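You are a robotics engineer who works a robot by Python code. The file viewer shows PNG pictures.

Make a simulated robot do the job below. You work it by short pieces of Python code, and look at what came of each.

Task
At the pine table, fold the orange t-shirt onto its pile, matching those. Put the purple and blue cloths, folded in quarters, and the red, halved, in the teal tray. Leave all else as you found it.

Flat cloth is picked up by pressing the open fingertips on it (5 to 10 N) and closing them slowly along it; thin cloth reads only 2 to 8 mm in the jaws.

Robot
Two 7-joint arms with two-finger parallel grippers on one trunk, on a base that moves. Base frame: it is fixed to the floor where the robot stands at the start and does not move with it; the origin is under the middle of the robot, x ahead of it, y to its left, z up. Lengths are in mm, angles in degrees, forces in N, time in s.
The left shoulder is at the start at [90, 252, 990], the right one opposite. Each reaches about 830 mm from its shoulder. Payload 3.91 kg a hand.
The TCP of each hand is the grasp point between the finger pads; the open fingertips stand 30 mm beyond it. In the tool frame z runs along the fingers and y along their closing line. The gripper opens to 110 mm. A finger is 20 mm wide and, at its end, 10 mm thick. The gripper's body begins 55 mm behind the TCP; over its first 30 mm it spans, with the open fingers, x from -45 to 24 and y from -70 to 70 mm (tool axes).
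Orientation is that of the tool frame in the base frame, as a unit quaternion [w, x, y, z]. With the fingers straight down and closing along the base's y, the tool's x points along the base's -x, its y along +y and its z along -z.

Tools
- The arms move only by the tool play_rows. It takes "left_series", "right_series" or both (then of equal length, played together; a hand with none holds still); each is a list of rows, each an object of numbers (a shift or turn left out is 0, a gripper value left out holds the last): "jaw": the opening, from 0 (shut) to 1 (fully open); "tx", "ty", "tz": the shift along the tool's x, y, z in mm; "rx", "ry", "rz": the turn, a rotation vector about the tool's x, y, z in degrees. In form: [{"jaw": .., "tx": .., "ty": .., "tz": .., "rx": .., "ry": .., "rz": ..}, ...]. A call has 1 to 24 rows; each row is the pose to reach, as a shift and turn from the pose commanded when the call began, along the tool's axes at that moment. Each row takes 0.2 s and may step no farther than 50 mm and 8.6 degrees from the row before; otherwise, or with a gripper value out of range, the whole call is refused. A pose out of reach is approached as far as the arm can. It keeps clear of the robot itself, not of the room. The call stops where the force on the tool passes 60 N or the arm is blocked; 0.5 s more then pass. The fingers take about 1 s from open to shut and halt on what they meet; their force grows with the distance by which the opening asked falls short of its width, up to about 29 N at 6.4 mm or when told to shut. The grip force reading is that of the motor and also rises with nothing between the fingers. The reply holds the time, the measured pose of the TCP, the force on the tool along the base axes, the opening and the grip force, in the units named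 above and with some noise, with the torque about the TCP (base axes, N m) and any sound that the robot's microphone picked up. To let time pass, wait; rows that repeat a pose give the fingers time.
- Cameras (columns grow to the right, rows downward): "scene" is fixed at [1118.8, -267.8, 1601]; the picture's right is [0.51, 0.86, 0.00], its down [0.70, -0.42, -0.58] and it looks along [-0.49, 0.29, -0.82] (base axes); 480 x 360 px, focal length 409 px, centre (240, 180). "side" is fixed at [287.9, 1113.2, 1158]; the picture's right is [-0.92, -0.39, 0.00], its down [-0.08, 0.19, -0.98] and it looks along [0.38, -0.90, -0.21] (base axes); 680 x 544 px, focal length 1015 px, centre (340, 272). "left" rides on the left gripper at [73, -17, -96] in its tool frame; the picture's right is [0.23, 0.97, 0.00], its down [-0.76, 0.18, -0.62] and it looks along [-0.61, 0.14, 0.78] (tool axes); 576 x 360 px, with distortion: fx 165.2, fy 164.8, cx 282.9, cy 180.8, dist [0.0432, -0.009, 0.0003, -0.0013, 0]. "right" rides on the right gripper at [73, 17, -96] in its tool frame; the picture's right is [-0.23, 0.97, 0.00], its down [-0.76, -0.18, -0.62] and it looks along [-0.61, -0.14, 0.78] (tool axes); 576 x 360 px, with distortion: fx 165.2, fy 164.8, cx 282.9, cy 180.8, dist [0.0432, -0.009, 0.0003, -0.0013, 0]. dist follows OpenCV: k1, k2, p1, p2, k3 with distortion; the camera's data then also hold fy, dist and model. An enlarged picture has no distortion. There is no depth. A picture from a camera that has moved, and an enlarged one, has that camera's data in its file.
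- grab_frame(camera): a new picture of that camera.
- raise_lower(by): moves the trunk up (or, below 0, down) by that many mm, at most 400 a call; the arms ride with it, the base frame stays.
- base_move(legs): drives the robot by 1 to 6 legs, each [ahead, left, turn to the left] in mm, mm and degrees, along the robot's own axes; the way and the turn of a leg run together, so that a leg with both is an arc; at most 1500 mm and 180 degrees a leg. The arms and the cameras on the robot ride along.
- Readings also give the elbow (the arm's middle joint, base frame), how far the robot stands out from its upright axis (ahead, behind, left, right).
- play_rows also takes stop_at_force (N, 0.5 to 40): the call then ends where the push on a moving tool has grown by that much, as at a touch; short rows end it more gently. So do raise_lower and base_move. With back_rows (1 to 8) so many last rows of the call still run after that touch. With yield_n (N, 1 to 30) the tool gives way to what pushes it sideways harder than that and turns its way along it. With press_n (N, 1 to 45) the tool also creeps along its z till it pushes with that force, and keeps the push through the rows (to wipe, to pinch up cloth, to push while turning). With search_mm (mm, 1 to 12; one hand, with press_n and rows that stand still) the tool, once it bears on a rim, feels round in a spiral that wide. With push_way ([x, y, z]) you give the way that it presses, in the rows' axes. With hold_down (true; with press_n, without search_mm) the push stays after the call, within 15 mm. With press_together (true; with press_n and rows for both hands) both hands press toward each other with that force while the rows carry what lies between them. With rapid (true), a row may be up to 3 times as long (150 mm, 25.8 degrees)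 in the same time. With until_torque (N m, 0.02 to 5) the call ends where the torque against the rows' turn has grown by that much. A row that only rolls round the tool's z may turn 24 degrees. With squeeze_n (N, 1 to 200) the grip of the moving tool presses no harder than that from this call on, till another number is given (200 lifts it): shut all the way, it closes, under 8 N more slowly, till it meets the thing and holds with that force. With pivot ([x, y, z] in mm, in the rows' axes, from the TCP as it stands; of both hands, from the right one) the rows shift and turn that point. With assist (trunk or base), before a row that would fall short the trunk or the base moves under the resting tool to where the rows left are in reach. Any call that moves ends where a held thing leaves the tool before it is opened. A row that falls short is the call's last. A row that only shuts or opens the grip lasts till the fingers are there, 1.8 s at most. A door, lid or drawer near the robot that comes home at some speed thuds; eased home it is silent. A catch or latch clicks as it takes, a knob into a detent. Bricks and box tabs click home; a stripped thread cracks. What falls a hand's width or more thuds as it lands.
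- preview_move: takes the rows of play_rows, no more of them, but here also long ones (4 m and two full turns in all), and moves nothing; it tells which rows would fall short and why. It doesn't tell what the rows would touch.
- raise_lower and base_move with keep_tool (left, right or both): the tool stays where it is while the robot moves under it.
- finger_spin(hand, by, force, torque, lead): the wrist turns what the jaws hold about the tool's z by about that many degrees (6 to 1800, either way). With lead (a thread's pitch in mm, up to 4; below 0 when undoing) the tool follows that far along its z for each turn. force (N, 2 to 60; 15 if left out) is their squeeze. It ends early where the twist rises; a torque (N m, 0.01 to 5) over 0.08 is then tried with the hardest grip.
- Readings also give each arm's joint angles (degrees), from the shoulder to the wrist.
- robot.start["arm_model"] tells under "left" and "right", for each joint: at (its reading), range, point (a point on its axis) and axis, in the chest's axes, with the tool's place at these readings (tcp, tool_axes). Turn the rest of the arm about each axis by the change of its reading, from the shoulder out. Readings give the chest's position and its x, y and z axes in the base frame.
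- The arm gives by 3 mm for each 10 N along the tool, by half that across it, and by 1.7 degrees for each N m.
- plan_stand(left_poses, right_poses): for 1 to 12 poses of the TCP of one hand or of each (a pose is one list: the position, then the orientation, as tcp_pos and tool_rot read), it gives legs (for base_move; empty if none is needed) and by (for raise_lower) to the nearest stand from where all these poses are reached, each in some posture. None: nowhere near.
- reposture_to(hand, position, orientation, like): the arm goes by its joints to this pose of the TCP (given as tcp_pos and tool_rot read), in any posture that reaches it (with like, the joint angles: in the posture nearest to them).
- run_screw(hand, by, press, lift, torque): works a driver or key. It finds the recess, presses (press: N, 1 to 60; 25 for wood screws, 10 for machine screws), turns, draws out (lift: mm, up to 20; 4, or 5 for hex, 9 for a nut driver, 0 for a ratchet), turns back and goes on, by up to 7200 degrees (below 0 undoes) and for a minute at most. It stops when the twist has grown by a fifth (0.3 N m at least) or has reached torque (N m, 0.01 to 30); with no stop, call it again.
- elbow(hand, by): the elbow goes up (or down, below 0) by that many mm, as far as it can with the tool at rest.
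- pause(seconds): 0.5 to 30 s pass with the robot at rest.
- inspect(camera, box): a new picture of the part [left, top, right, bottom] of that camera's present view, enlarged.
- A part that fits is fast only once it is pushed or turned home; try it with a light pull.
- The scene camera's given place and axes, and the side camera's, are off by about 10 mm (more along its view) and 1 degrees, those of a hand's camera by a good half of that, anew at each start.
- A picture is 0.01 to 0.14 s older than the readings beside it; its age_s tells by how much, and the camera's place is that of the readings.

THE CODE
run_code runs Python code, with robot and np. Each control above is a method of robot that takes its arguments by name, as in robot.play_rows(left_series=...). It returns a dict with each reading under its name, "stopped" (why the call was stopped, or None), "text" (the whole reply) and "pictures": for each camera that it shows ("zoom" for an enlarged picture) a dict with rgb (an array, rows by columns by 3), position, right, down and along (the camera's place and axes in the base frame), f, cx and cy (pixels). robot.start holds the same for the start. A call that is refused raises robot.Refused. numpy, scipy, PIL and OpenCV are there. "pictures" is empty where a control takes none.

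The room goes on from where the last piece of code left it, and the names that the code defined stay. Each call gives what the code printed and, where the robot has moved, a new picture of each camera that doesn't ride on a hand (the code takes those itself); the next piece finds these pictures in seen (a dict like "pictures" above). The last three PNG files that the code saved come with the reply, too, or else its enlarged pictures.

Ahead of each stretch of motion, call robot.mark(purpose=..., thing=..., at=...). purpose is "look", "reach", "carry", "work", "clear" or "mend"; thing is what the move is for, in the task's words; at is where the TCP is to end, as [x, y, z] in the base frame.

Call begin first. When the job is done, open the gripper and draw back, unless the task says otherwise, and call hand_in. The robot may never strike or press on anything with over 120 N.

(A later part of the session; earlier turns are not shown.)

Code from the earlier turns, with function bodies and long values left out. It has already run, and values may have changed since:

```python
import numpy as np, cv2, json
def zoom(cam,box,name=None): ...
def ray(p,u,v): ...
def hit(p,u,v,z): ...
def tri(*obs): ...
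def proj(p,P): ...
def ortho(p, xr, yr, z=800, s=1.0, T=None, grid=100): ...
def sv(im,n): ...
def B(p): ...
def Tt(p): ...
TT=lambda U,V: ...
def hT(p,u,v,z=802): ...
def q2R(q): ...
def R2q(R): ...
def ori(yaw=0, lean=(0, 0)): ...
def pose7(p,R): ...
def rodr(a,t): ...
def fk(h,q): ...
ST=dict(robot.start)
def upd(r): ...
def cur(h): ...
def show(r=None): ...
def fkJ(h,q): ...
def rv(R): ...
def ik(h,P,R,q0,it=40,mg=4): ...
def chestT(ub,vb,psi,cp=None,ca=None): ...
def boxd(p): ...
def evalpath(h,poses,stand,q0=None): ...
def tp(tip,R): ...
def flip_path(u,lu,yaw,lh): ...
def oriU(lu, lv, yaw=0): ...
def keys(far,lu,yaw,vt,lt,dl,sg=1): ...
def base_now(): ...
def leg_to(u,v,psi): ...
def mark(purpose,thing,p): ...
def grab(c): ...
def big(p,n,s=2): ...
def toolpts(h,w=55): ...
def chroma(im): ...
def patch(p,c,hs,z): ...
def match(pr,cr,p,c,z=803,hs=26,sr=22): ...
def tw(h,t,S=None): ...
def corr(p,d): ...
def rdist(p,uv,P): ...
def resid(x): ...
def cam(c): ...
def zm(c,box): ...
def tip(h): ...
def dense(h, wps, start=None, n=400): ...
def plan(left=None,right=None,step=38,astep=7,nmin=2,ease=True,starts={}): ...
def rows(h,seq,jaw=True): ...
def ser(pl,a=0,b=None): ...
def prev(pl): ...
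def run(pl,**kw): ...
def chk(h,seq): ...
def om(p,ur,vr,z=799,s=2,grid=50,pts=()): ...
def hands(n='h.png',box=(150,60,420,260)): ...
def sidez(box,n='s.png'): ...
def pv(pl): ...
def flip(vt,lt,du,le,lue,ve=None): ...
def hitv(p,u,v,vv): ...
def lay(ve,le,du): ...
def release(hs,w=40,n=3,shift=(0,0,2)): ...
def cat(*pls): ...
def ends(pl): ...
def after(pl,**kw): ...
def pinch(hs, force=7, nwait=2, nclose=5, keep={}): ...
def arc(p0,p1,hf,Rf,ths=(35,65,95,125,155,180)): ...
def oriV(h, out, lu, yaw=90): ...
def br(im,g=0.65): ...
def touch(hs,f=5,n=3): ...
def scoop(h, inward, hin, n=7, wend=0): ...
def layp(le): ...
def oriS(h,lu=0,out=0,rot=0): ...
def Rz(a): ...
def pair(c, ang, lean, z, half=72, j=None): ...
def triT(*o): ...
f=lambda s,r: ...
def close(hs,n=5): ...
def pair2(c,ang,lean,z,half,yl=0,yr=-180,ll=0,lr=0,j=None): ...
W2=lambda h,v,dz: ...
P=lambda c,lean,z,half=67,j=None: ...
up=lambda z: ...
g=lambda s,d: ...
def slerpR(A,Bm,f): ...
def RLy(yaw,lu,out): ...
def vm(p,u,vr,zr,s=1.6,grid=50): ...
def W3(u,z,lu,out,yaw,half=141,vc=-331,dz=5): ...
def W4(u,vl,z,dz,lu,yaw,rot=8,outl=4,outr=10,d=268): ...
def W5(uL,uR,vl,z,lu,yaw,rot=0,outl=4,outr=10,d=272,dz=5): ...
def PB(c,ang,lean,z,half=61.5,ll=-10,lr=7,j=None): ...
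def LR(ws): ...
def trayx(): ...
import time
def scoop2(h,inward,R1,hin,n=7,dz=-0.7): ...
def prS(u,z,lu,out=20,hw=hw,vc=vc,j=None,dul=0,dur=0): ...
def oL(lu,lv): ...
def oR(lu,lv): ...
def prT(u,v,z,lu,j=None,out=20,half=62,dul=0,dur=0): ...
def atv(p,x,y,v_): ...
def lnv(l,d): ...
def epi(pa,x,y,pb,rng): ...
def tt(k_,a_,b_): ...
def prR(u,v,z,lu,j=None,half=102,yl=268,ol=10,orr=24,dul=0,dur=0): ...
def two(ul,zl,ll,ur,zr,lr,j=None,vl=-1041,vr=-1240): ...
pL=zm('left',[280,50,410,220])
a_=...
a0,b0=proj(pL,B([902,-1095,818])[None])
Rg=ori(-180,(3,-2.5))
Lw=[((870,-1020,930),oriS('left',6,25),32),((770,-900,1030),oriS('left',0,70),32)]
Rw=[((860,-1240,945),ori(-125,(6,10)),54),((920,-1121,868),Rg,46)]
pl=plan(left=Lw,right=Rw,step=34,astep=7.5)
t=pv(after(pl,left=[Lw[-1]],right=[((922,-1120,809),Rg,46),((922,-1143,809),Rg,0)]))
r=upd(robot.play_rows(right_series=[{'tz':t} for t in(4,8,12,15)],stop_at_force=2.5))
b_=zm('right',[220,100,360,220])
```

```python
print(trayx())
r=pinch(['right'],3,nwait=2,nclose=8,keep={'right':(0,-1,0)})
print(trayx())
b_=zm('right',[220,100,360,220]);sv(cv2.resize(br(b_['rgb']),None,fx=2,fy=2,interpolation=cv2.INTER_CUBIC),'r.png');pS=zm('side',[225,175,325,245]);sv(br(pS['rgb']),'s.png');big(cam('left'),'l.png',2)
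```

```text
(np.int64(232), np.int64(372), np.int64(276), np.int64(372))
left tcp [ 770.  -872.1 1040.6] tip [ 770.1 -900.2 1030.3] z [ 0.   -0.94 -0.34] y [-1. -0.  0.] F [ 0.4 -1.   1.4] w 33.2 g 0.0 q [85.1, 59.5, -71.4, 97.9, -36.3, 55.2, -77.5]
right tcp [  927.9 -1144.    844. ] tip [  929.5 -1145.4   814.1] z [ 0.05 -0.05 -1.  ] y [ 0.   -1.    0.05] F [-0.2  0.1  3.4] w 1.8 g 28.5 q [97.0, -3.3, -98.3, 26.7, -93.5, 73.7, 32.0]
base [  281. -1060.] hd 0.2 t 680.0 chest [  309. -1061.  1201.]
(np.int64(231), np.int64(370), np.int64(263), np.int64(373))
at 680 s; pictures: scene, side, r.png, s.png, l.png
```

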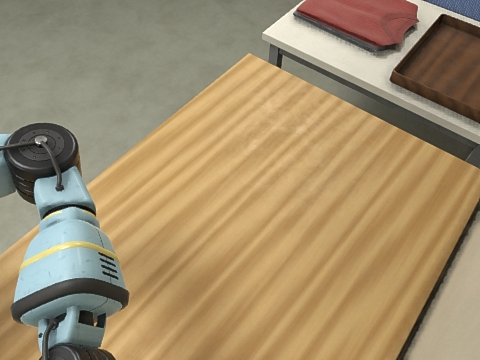

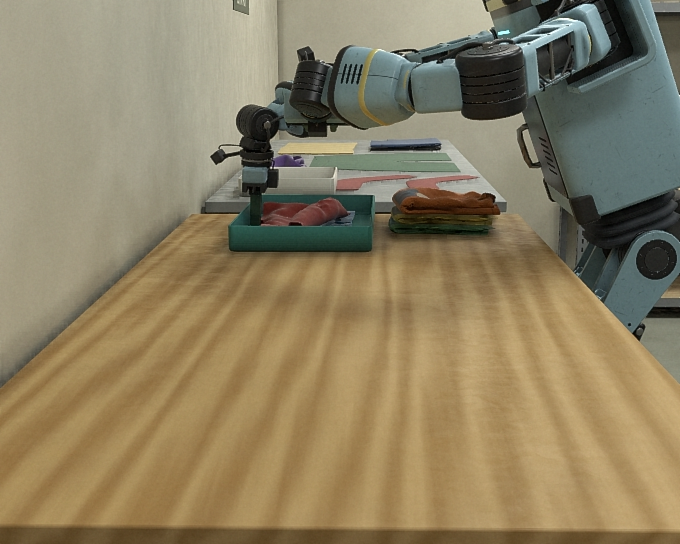

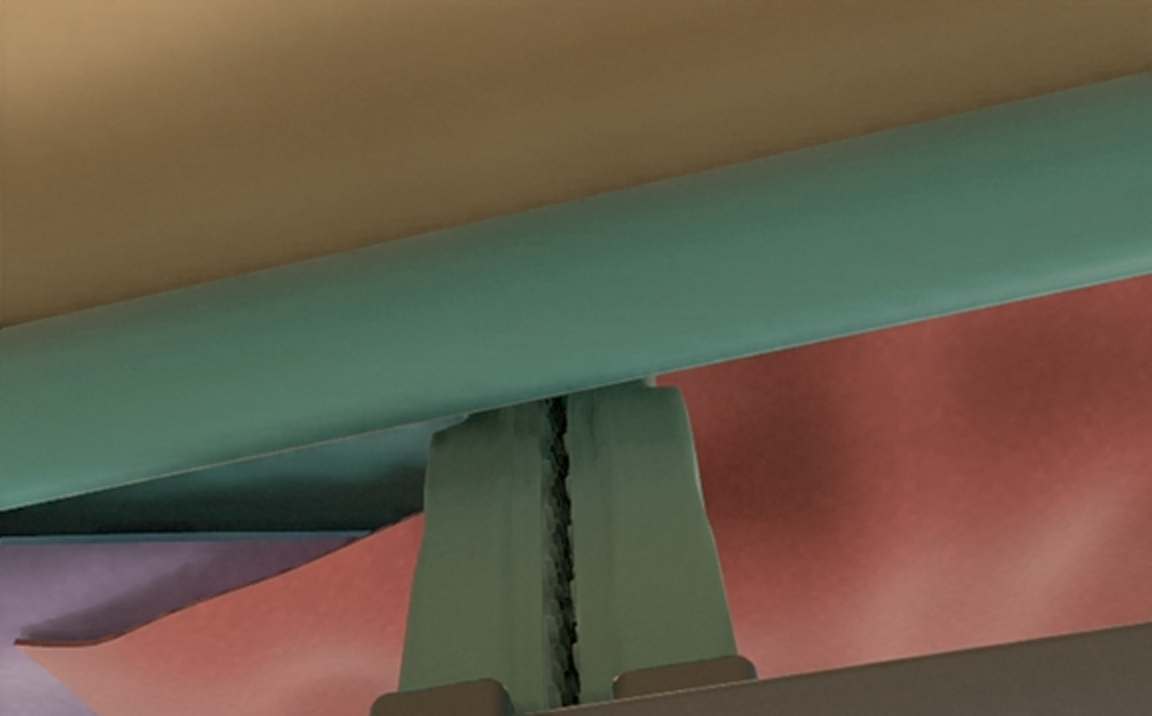

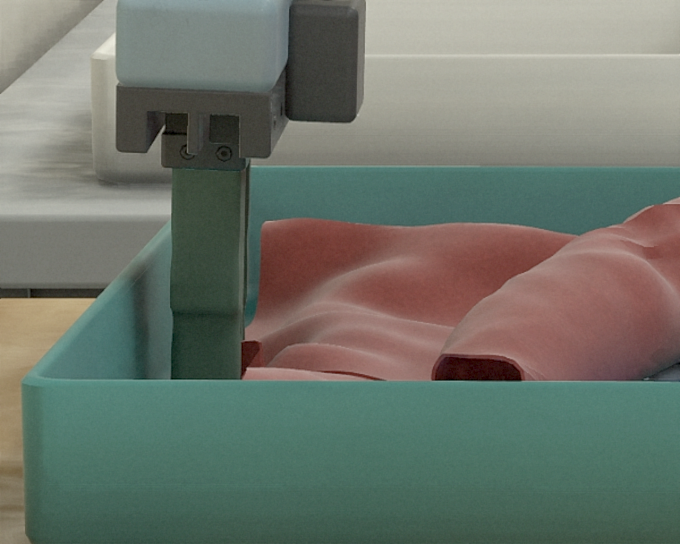

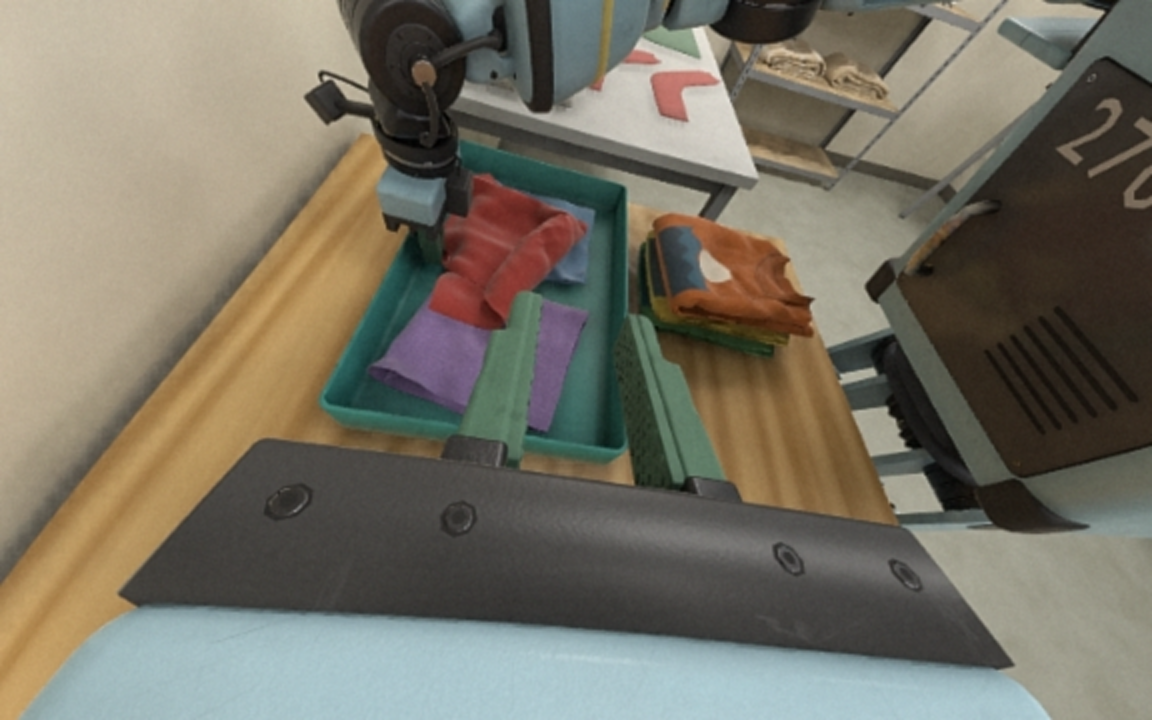

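```python
pl=plan(right=[((922,-1146,845),ori(-180,(4,-2)),None),((895,-1150,905),ori(-165,(6,2)),None)],step=20)
mark('mend','red cloth',(790,-1200,1180))
run(pl);show()
b_=zm('right',[230,100,350,210]);pS=zm('side',[235,150,355,245]);aL=zm('left',[190,50,330,180])
sv(cv2.resize(br(b_['rgb']),None,fx=1.5,fy=1.5,interpolation=cv2.INTER_CUBIC),'r.png');sv(br(pS['rgb']),'s.png');sv(cv2.resize(br(aL['rgb']),None,fx=1.5,fy=1.5,interpolation=cv2.INTER_CUBIC),'l.png')
```

```text
left tcp [ 770.2 -871.9 1040.5] tip [ 770.3 -900.1 1030.2] z [ 0.   -0.94 -0.34] y [-1. -0.  0.] F [ 0.1 -1.   1.2] w 33.2 g 0.0 q [85.1, 59.5, -71.4, 97.9, -36.3, 55.2, -77.4]
right tcp [  892.  -1151.7   934.5] tip [  895.2 -1150.7   904.7] z [ 0.11  0.03 -0.99] y [ 0.26 -0.97 -0.01] F [-0.2 -0.3  0.4] w 1.8 g 29.0 q [106.4, 16.1, -96.5, 66.3, -94.0, 76.1, 36.4]
base [  281. -1060.] hd 0.2 t 681.7 chest [  309. -1061.  1201.]
at 682 s; pictures: scene, side, r.png, s.png, l.png
```

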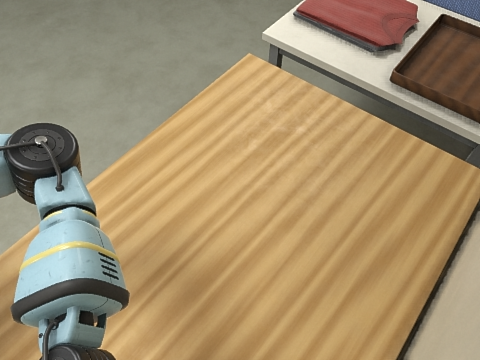

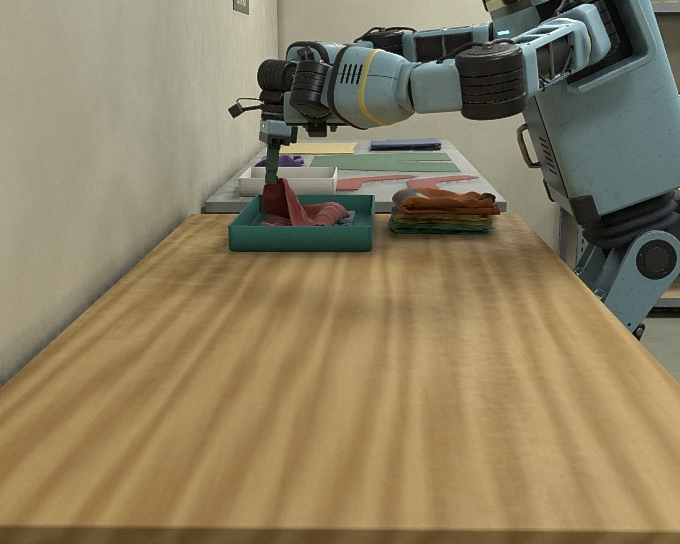

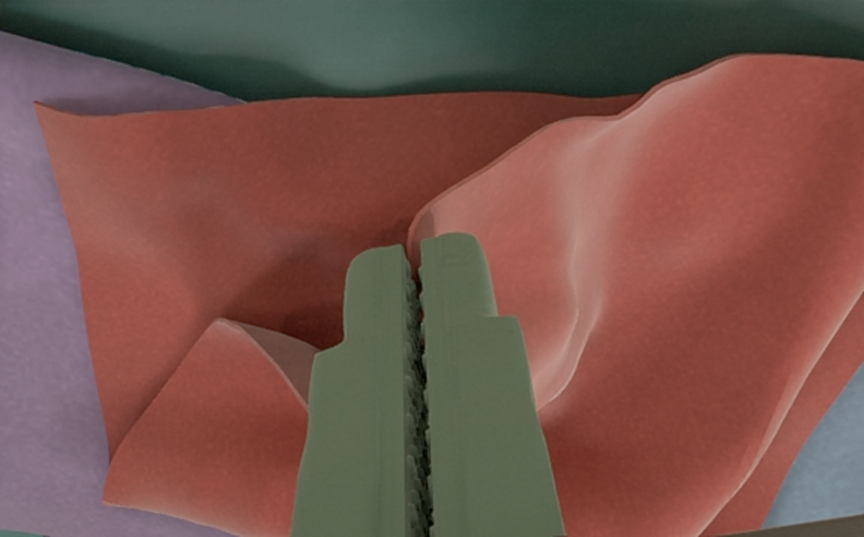

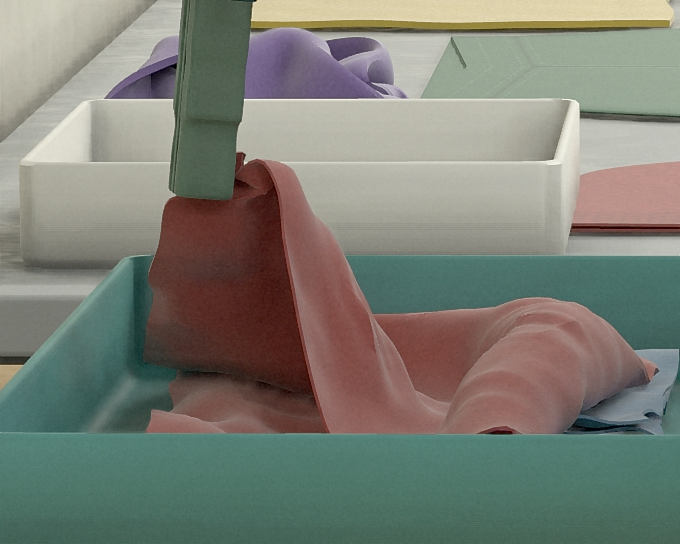

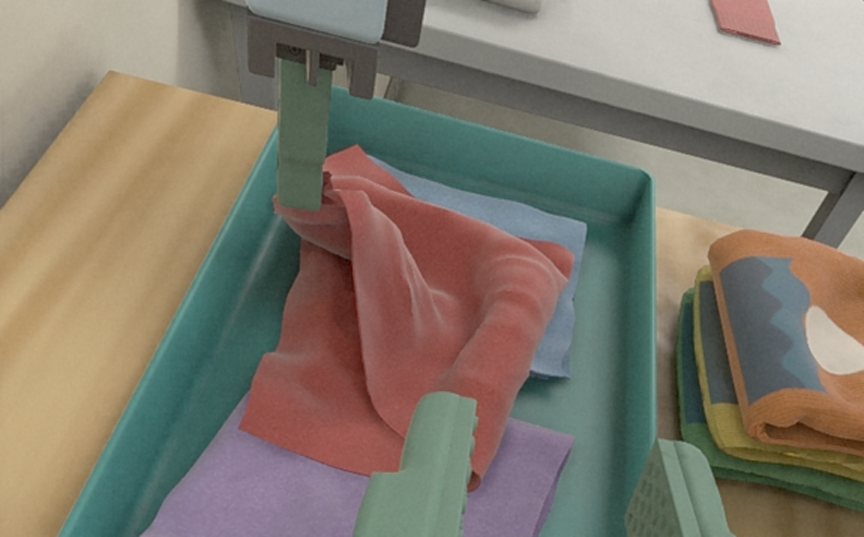

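```python
Rw=[((850,-1165,1020),ori(-168,(12,2)),None),((820,-1170,1160),ori(-170,(20,3)),None),((810,-1165,1288),ori(-172,(26,4)),None)]
Lw=[((750,-960,1090),oriS('left',0,70,14),30)]
pl=plan(left=Lw,right=Rw,step=26,astep=6)
t=pv(pl);print(t)
if 'every row' in t[1]:
    run(pl);show()
    time.sleep(2)
    pS=zm('side',[225,0,400,250]);aL=zm('left',[170,0,400,200]);b_=zm('right',[200,60,380,220])
    sv(br(pS['rgb']),'s.png');sv(cv2.resize(br(aL['rgb']),None,fx=2,fy=2,interpolation=cv2.INTER_CUBIC),'l.png');sv(cv2.resize(br(b_['rgb']),None,fx=1.5,fy=1.5,interpolation=cv2.INTER_CUBIC),'r.png')
```

```text
(17, 'every row is in reach')
left tcp [ 743.5 -933.  1099.9] tip [ 750.3 -960.4 1089.7] z [ 0.23 -0.91 -0.34] y [-0.97 -0.24 -0.  ] F [ 0.3 -0.7  1. ] w 30.2 g 0.0 q [95.5, 62.6, -78.6, 118.5, -54.0, 30.1, -45.9]
right tcp [  797.3 -1167.6  1314.5] tip [  810.4 -1165.5  1287.6] z [ 0.44  0.07 -0.9 ] y [ 0.14 -0.99 -0.01] F [-1.1 -0.7 -0.3] w 1.8 g 29.0 q [139.8, 26.8, -80.3, 88.8, -84.9, 98.0, 56.3]
base [  281. -1059.] hd 0.2 t 685.9 chest [  308. -1060.  1204.]
at 688 s; pictures: scene, side, s.png, l.png, r.png
```

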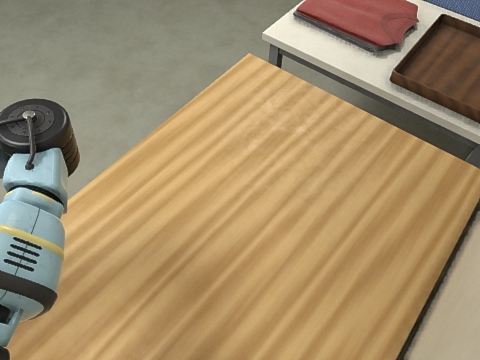

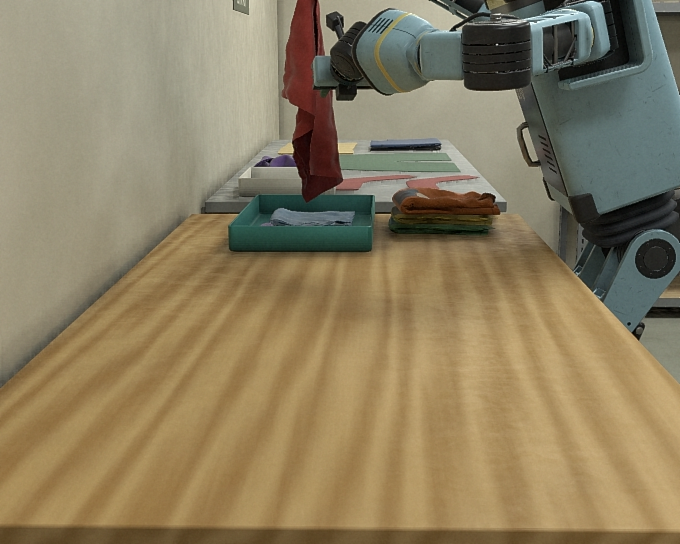

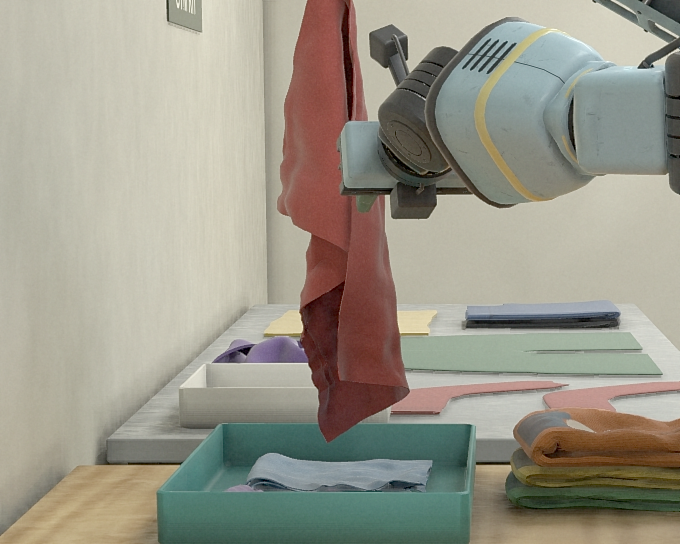

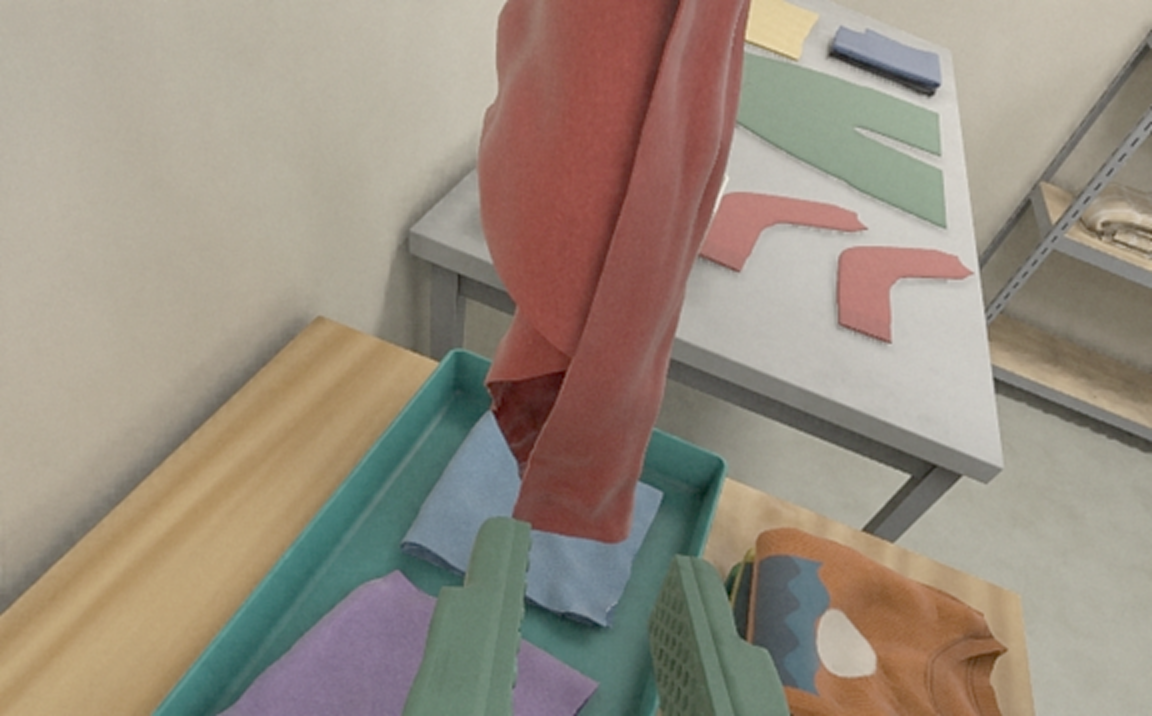

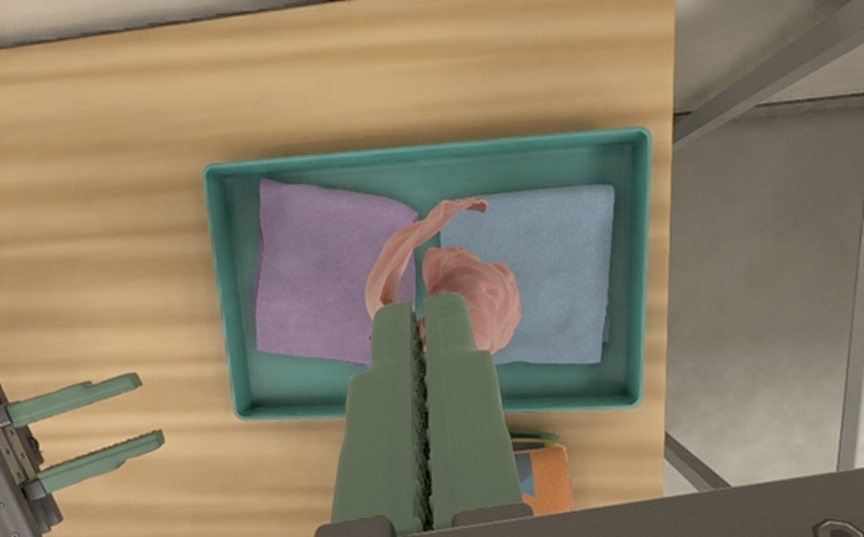

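```python
for yaw in(5,-10,-25):
    pl=plan(right=[((795,-1165,1290),ori(-90,(25,8)),None),((780,-1165,1290),ori(yaw,(25,10)),None)],astep=8)
    t=pv(pl);print(yaw,t)
    if 'every row' in t[1]:break
if 'every row' in t[1]:
    run(pl);show()
    time.sleep(2)
    pS=zm('side',[235,0,410,250]);aL=zm('left',[170,0,400,200]);b_=zm('right',[200,60,380,220])
    sv(br(pS['rgb']),'s.png');sv(cv2.resize(br(aL['rgb']),None,fx=2,fy=2,interpolation=cv2.INTER_CUBIC),'l.png');sv(cv2.resize(br(b_['rgb']),None,fx=1.5,fy=1.5,interpolation=cv2.INTER_CUBIC),'r.png')
```

```text
5 (23, 'every row is in reach')
left tcp [ 743.5 -933.  1099.9] tip [ 750.2 -960.4 1089.7] z [ 0.23 -0.91 -0.34] y [-0.97 -0.24  0.  ] F [ 0.4 -0.9  1.1] w 30.2 g 0.1 q [96.0, 62.7, -78.5, 118.7, -54.1, 30.3, -45.5]
right tcp [  768.  -1169.9  1316.8] tip [  780.5 -1164.9  1290. ] z [ 0.42  0.17 -0.89] y [-0.12  0.98  0.13] F [-0.6 -0.5 -0.2] w 1.8 g 29.9 q [135.8, 30.1, -71.7, 95.0, -83.6, 99.9, -116.6]
base [  281. -1060.] hd 0.2 t 695.7 chest [  309. -1061.  1202.]
at 698 s; pictures: scene, side, s.png, l.png, r.png
```

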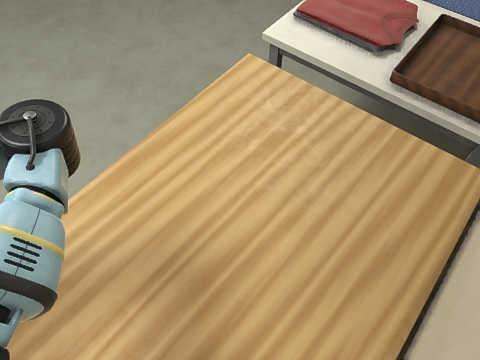

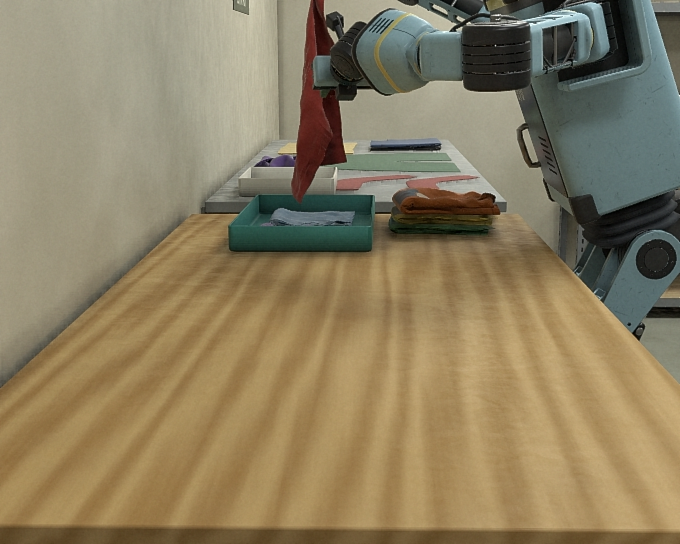

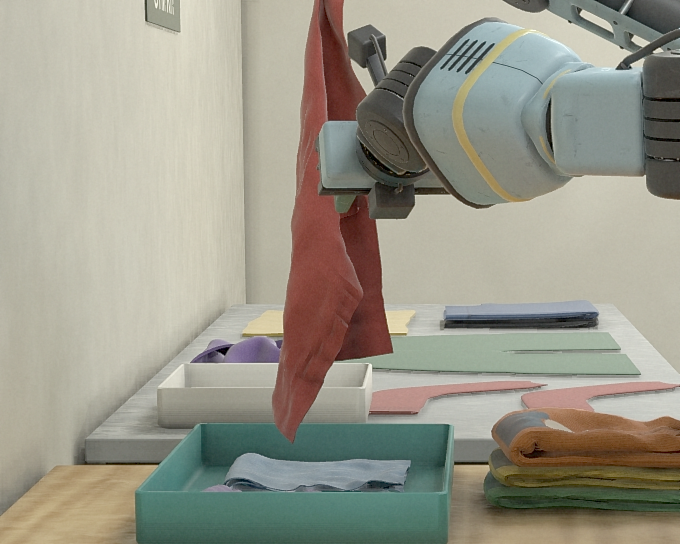

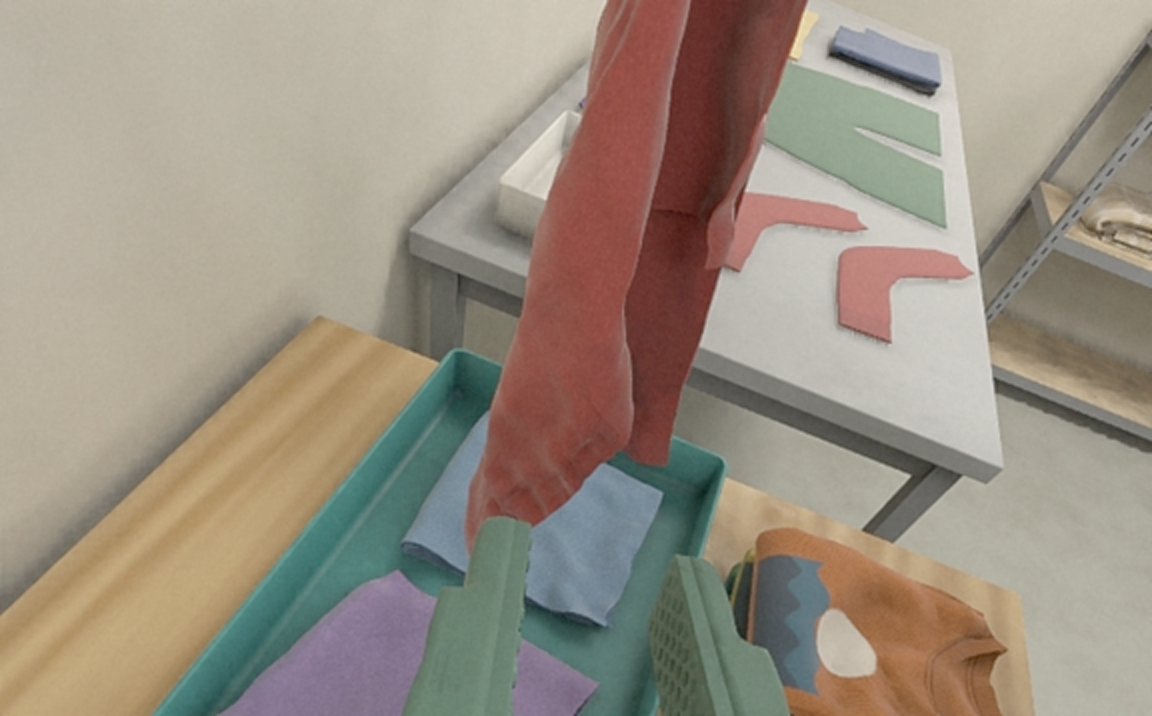

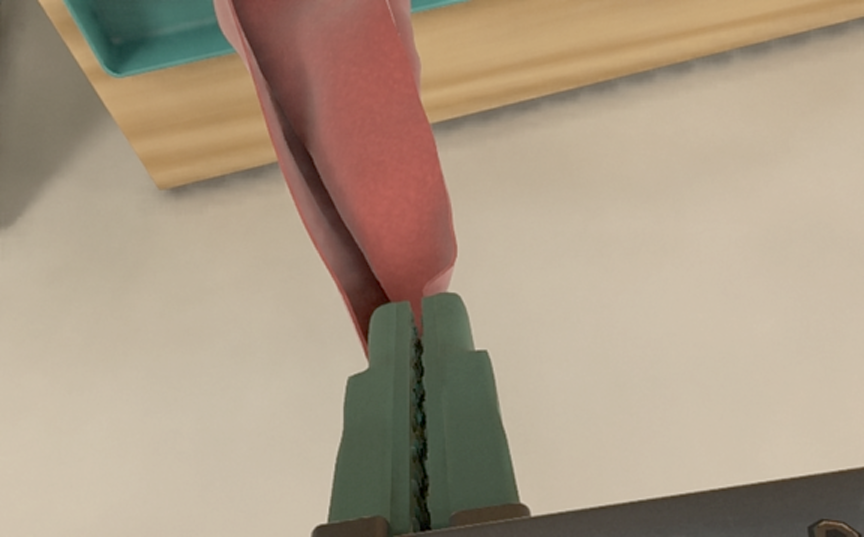

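```python
b_=zm('right',[200,0,360,130]);aL=zm('left',[280,0,400,100]);pS=zm('side',[295,40,365,120])
sv(cv2.resize(br(aL['rgb']),None,fx=2,fy=2,interpolation=cv2.INTER_CUBIC),'l.png');sv(cv2.resize(br(b_['rgb']),None,fx=2,fy=2,interpolation=cv2.INTER_CUBIC),'r.png');sv(br(pS['rgb']),'s.png')
```

```text
at 698 s; pictures: l.png, r.png, s.png
```

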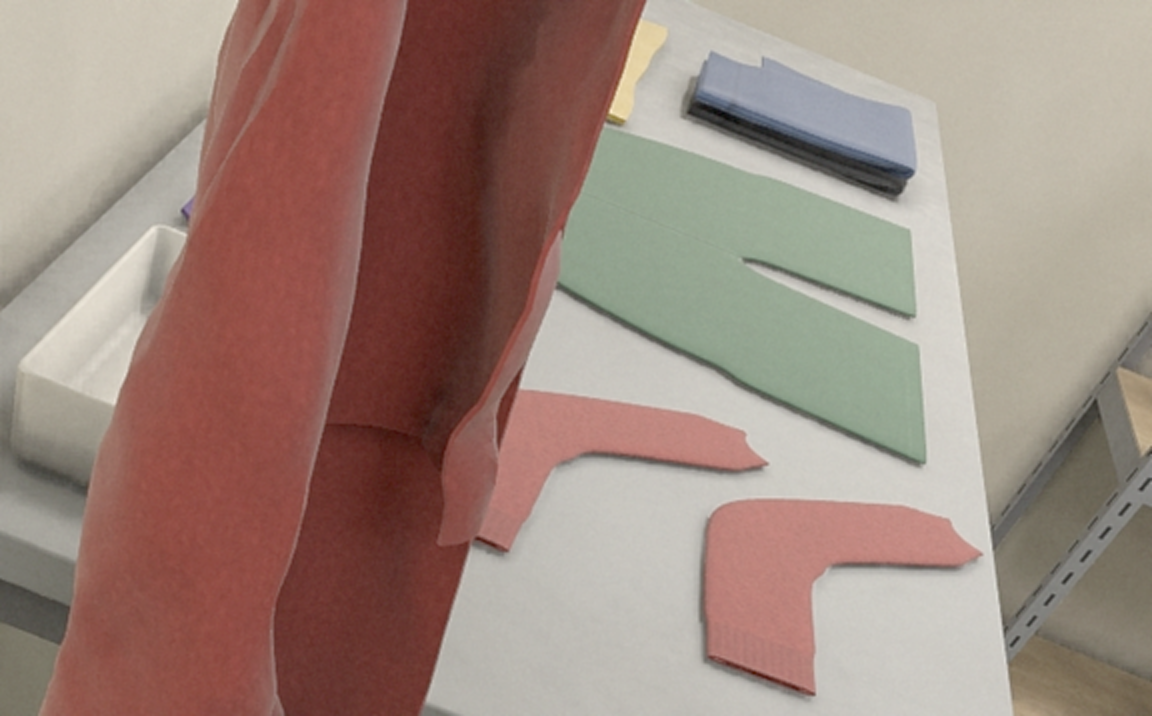

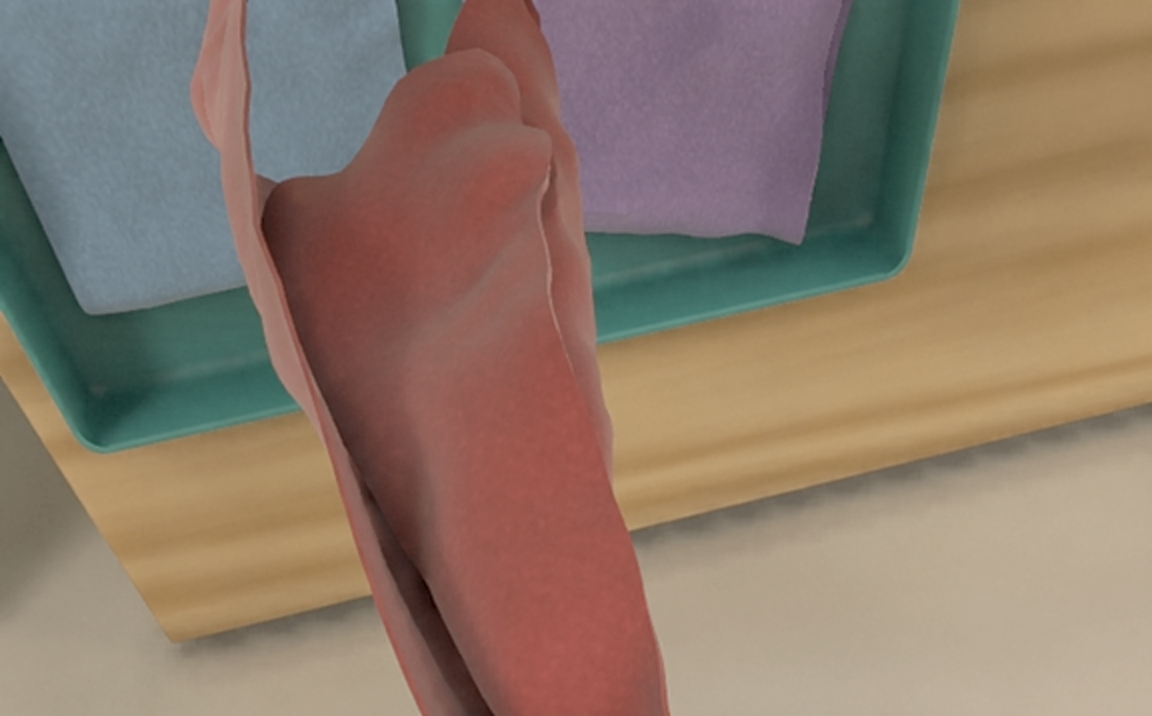

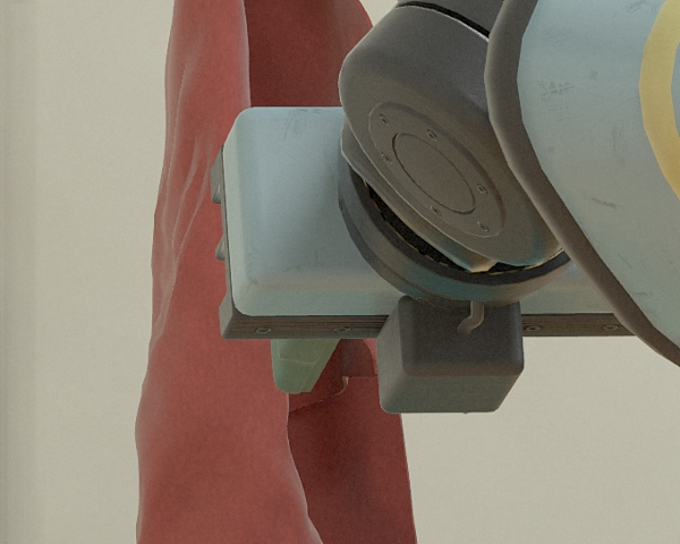

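```python
im=br(b_['rgb']).copy();ims=br(pS['rgb']).copy()
for (x,y) in((439,544),(452,438),(562,232),(497,470),(430,445)):
    e=epi(aL,x/2,y/2,b_,range(250,400,10))
    for i,j,_ in e: cv2.circle(im,(i,j),1,(0,255,255),-1)
    for i,j,_ in epi(aL,x/2,y/2,pS,range(250,400,10)): cv2.circle(ims,(i,j),2,(0,255,255),-1)
    print((x,y),[(i*2,j*2,p) for i,j,p in e[1:9]])
sv(cv2.resize(im,None,fx=2,fy=2,interpolation=cv2.INTER_CUBIC),'r.png');sv(ims,'s.png')
```

```text
(439, 544) [(632, 70, (756, -1110, 1089)), (590, 74, (756, -1120, 1085)), (548, 76, (756, -1129, 1081)), (508, 78, (757, -1138, 1077)), (468, 80, (757, -1147, 1072)), (428, 82, (757, -1156, 1068)), (390, 86, (757, -1165, 1064)), (352, 88, (757, -1174, 1060))]
(452, 438) [(626, 126, (761, -1116, 1102)), (582, 130, (761, -1125, 1099)), (540, 134, (761, -1134, 1095)), (498, 138, (762, -1144, 1092)), (458, 142, (762, -1153, 1088)), (418, 146, (762, -1162, 1085)), (378, 150, (763, -1172, 1081)), (340, 154, (763, -1181, 1077))]
(562, 232) [(616, 166, (756, -1125, 1130)), (568, 172, (756, -1134, 1127)), (522, 178, (757, -1144, 1125)), (476, 184, (757, -1154, 1122)), (432, 188, (757, -1163, 1120)), (386, 194, (757, -1173, 1117)), (342, 200, (757, -1183, 1115)), (298, 206, (758, -1192, 1112))]
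(497, 470) [(622, 72, (751, -1115, 1101)), (578, 74, (752, -1125, 1097)), (534, 76, (752, -1134, 1093)), (492, 78, (752, -1143, 1090)), (450, 82, (752, -1153, 1086)), (406, 84, (752, -1162, 1083)), (366, 86, (752, -1171, 1079)), (324, 88, (752, -1181, 1075))]
(430, 445) [(628, 138, (764, -1115, 1100)), (586, 144, (764, -1124, 1097)), (544, 148, (765, -1134, 1093)), (504, 152, (765, -1143, 1090)), (464, 156, (766, -1152, 1086)), (424, 160, (766, -1161, 1082)), (386, 164, (767, -1171, 1079)), (348, 168, (767, -1180, 1075))]
at 698 s; pictures: r.png, s.png
```

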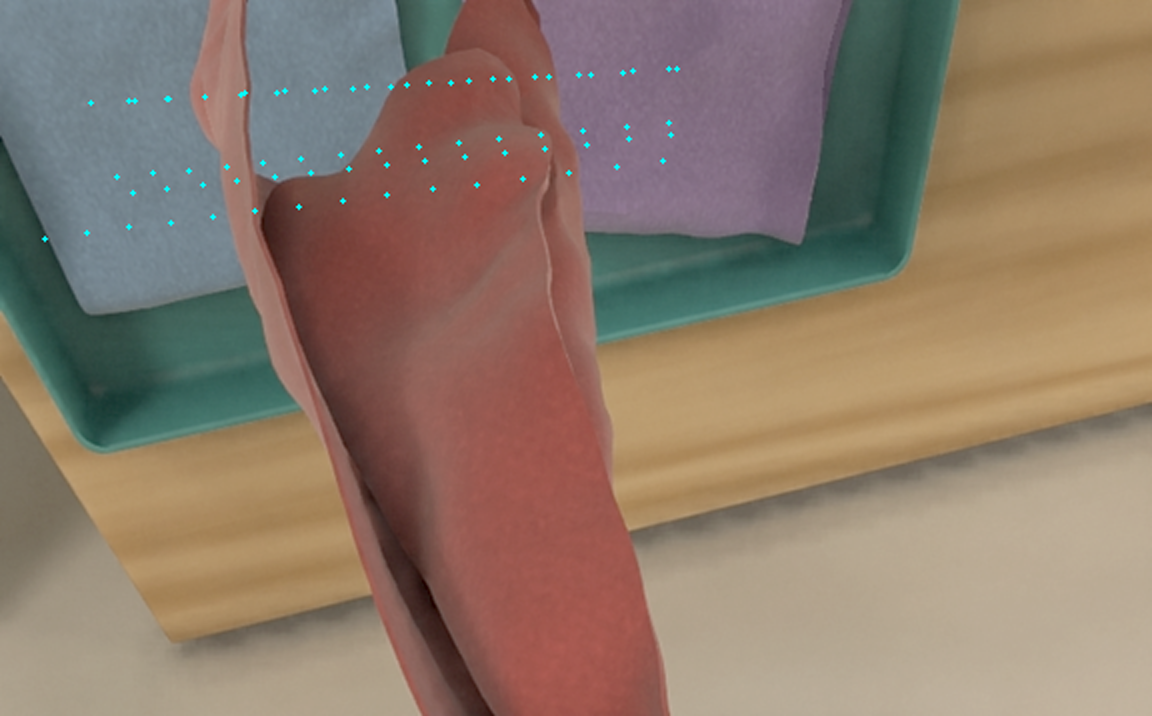

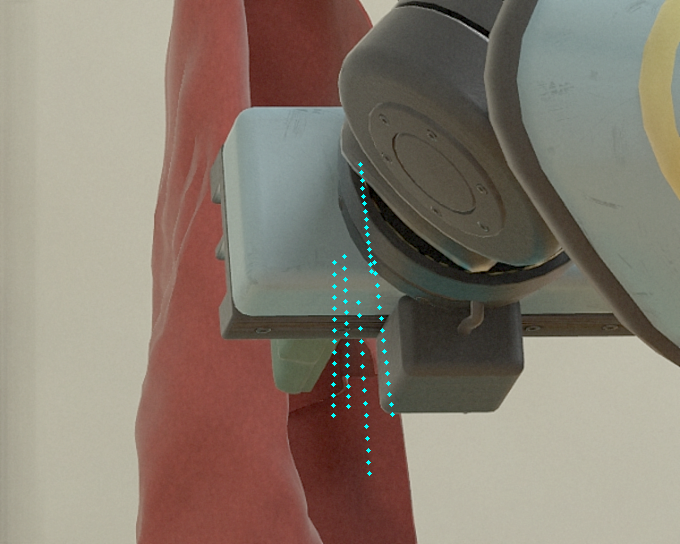

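```python
Rl=oriS('left',0,70,0)
pl=plan(left=[((756,-1090,1100),Rl,26),((756,-1161,1087),Rl,26)],step=24)
t=pv(pl);print(t)
if 'every row' in t[1]:
    mark('mend','red cloth',(756,-1161,1087))
    run(pl);show()
    b_=zm('right',[200,0,360,130]);aL=zm('left',[220,100,350,215])
    sv(cv2.resize(br(aL['rgb']),None,fx=2,fy=2,interpolation=cv2.INTER_CUBIC),'l.png');sv(cv2.resize(br(b_['rgb']),None,fx=1.5,fy=1.5,interpolation=cv2.INTER_CUBIC),'r.png')
```

```text
(10, 'every row is in reach')
left tcp [  756.1 -1132.9  1097.7] tip [  756.1 -1161.1  1087.4] z [ 0.   -0.94 -0.34] y [-1. -0.  0.] F [ 0.2 -0.8  1.3] w 27.2 g 0.1 q [101.2, 28.8, -84.1, 100.8, -59.7, 29.4, -40.4]
right tcp [  767.9 -1170.1  1317. ] tip [  780.3 -1165.   1290.2] z [ 0.42  0.17 -0.89] y [-0.12  0.98  0.13] F [-1.1 -0.6 -0.1] w 1.8 g 29.2 q [135.8, 30.2, -71.7, 95.1, -83.6, 99.9, -116.5]
base [  281. -1060.] hd 0.2 t 699.9 chest [  308. -1061.  1202.]
at 700 s; pictures: scene, side, l.png, r.png
```

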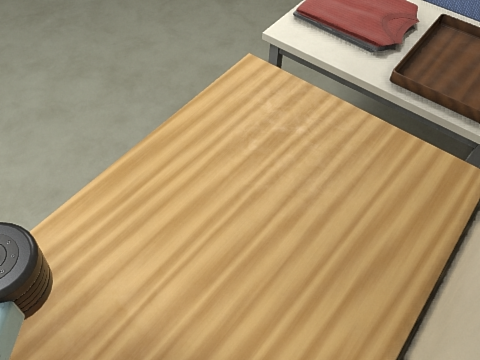

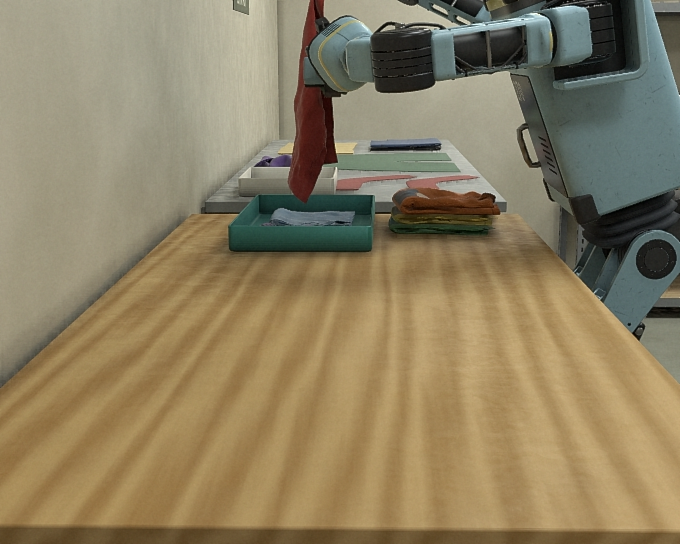

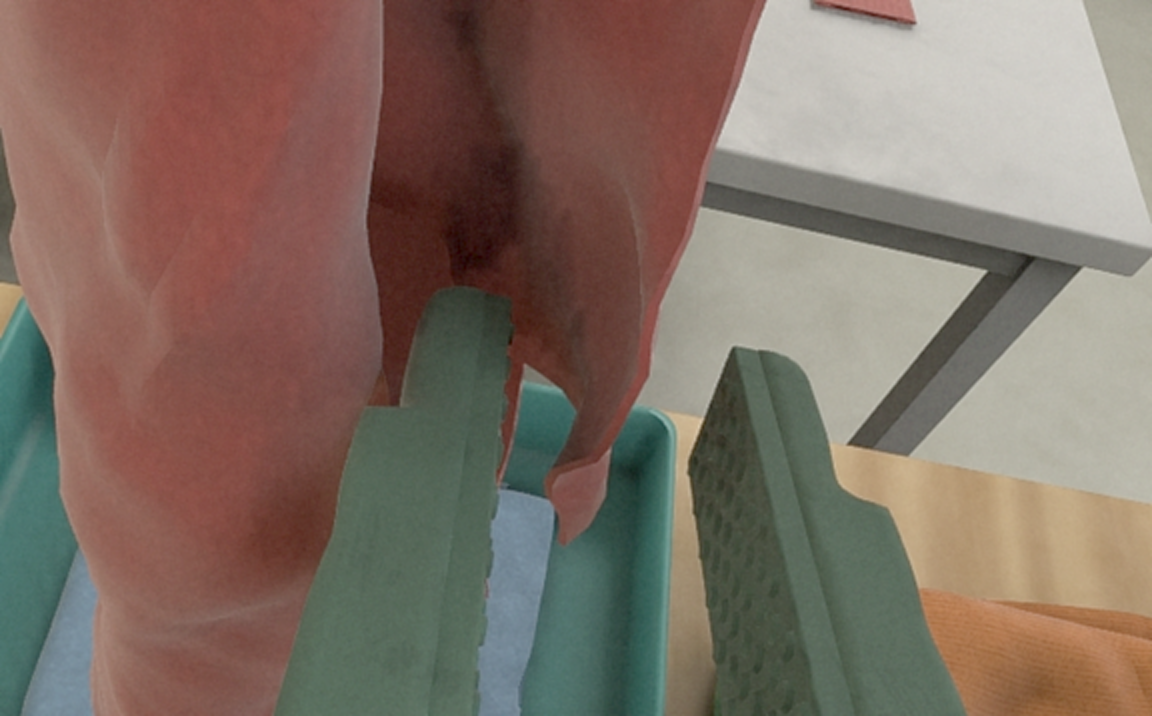

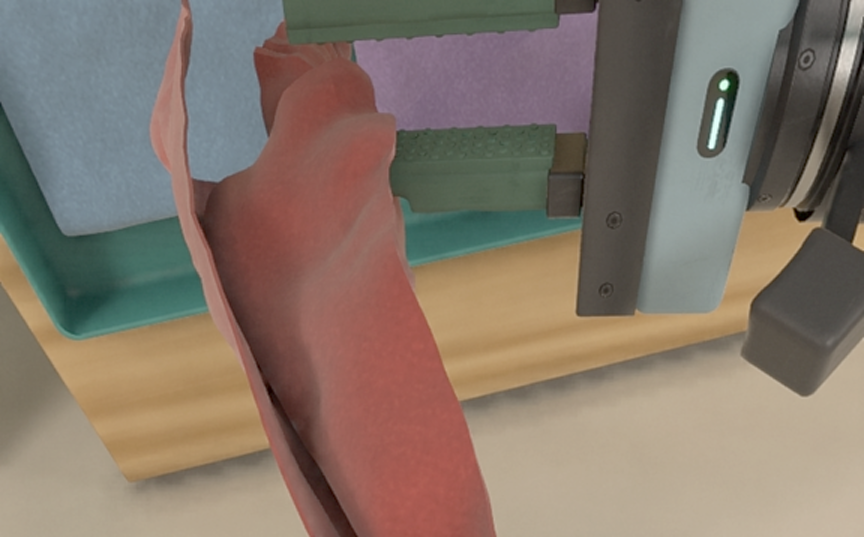

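```python
close(['left'],4)
def prQ(u,v,z,lu,j=None,half=98,ol=22,orr=26,dul=0,dur=0): return ((u+dul,v+half,z),oriS('left',lu,ol),j),((u+dur,v-half,z+5),oriS('right',lu,orr),j)
vR=-1125
Lw=[((785,-1085,1125),oriS('left',6,52),None),prQ(850,vR,1250,20)[0]]
Rw=[((810,-1195,1278),ori(-42,(22,18)),None),prQ(850,vR,1250,20)[1]]
p3=plan(left=Lw,right=Rw,step=24,astep=7)
dd=[np.linalg.norm((a[0]+30*a[1][:,2])-(b[0]+30*b[1][:,2])) for a,b in zip(p3['left'],p3['right'])];print(np.round(dd))
t=pv(p3);print(t)
if 'every row' in t[1] and max(dd)<206 and 1<ST['left_grip_width']<3:
    run(p3);show()
    time.sleep(1.5)
    pS=zm('side',[215,0,390,255]);sv(br(pS['rgb']),'s.png');a_,b_=hands('h.png',(190,30,390,220))
```

```text
{'left': (1.8, 29.4)}
[204. 203. 201. 198. 196. 193. 191. 190. 189. 186. 184. 182. 183. 186.
 192. 196.]
(16, 'every row is in reach')
left tcp [  839.2 -1016.6  1276.5] tip [  848.8 -1027.7  1250.3] z [ 0.32 -0.37 -0.87] y [-0.94  0.   -0.34] F [ 0.5 -3.1  0. ] w 1.8 g 28.6 q [141.2, 22.3, -93.6, 78.5, -67.7, 74.5, -35.7]
right tcp [  840.2 -1236.1  1280.9] tip [  849.7 -1222.9  1255.7] z [ 0.32  0.44 -0.84] y [ 0.94 -0.    0.35] F [-1.   1.2  1.3] w 1.8 g 28.5 q [126.3, 39.7, -70.6, 84.5, -76.7, 87.5, -44.0]
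base [  281. -1060.] hd 0.2 t 706.6 chest [  308. -1061.  1202.]
at 708 s; pictures: scene, side, s.png, h.png
```

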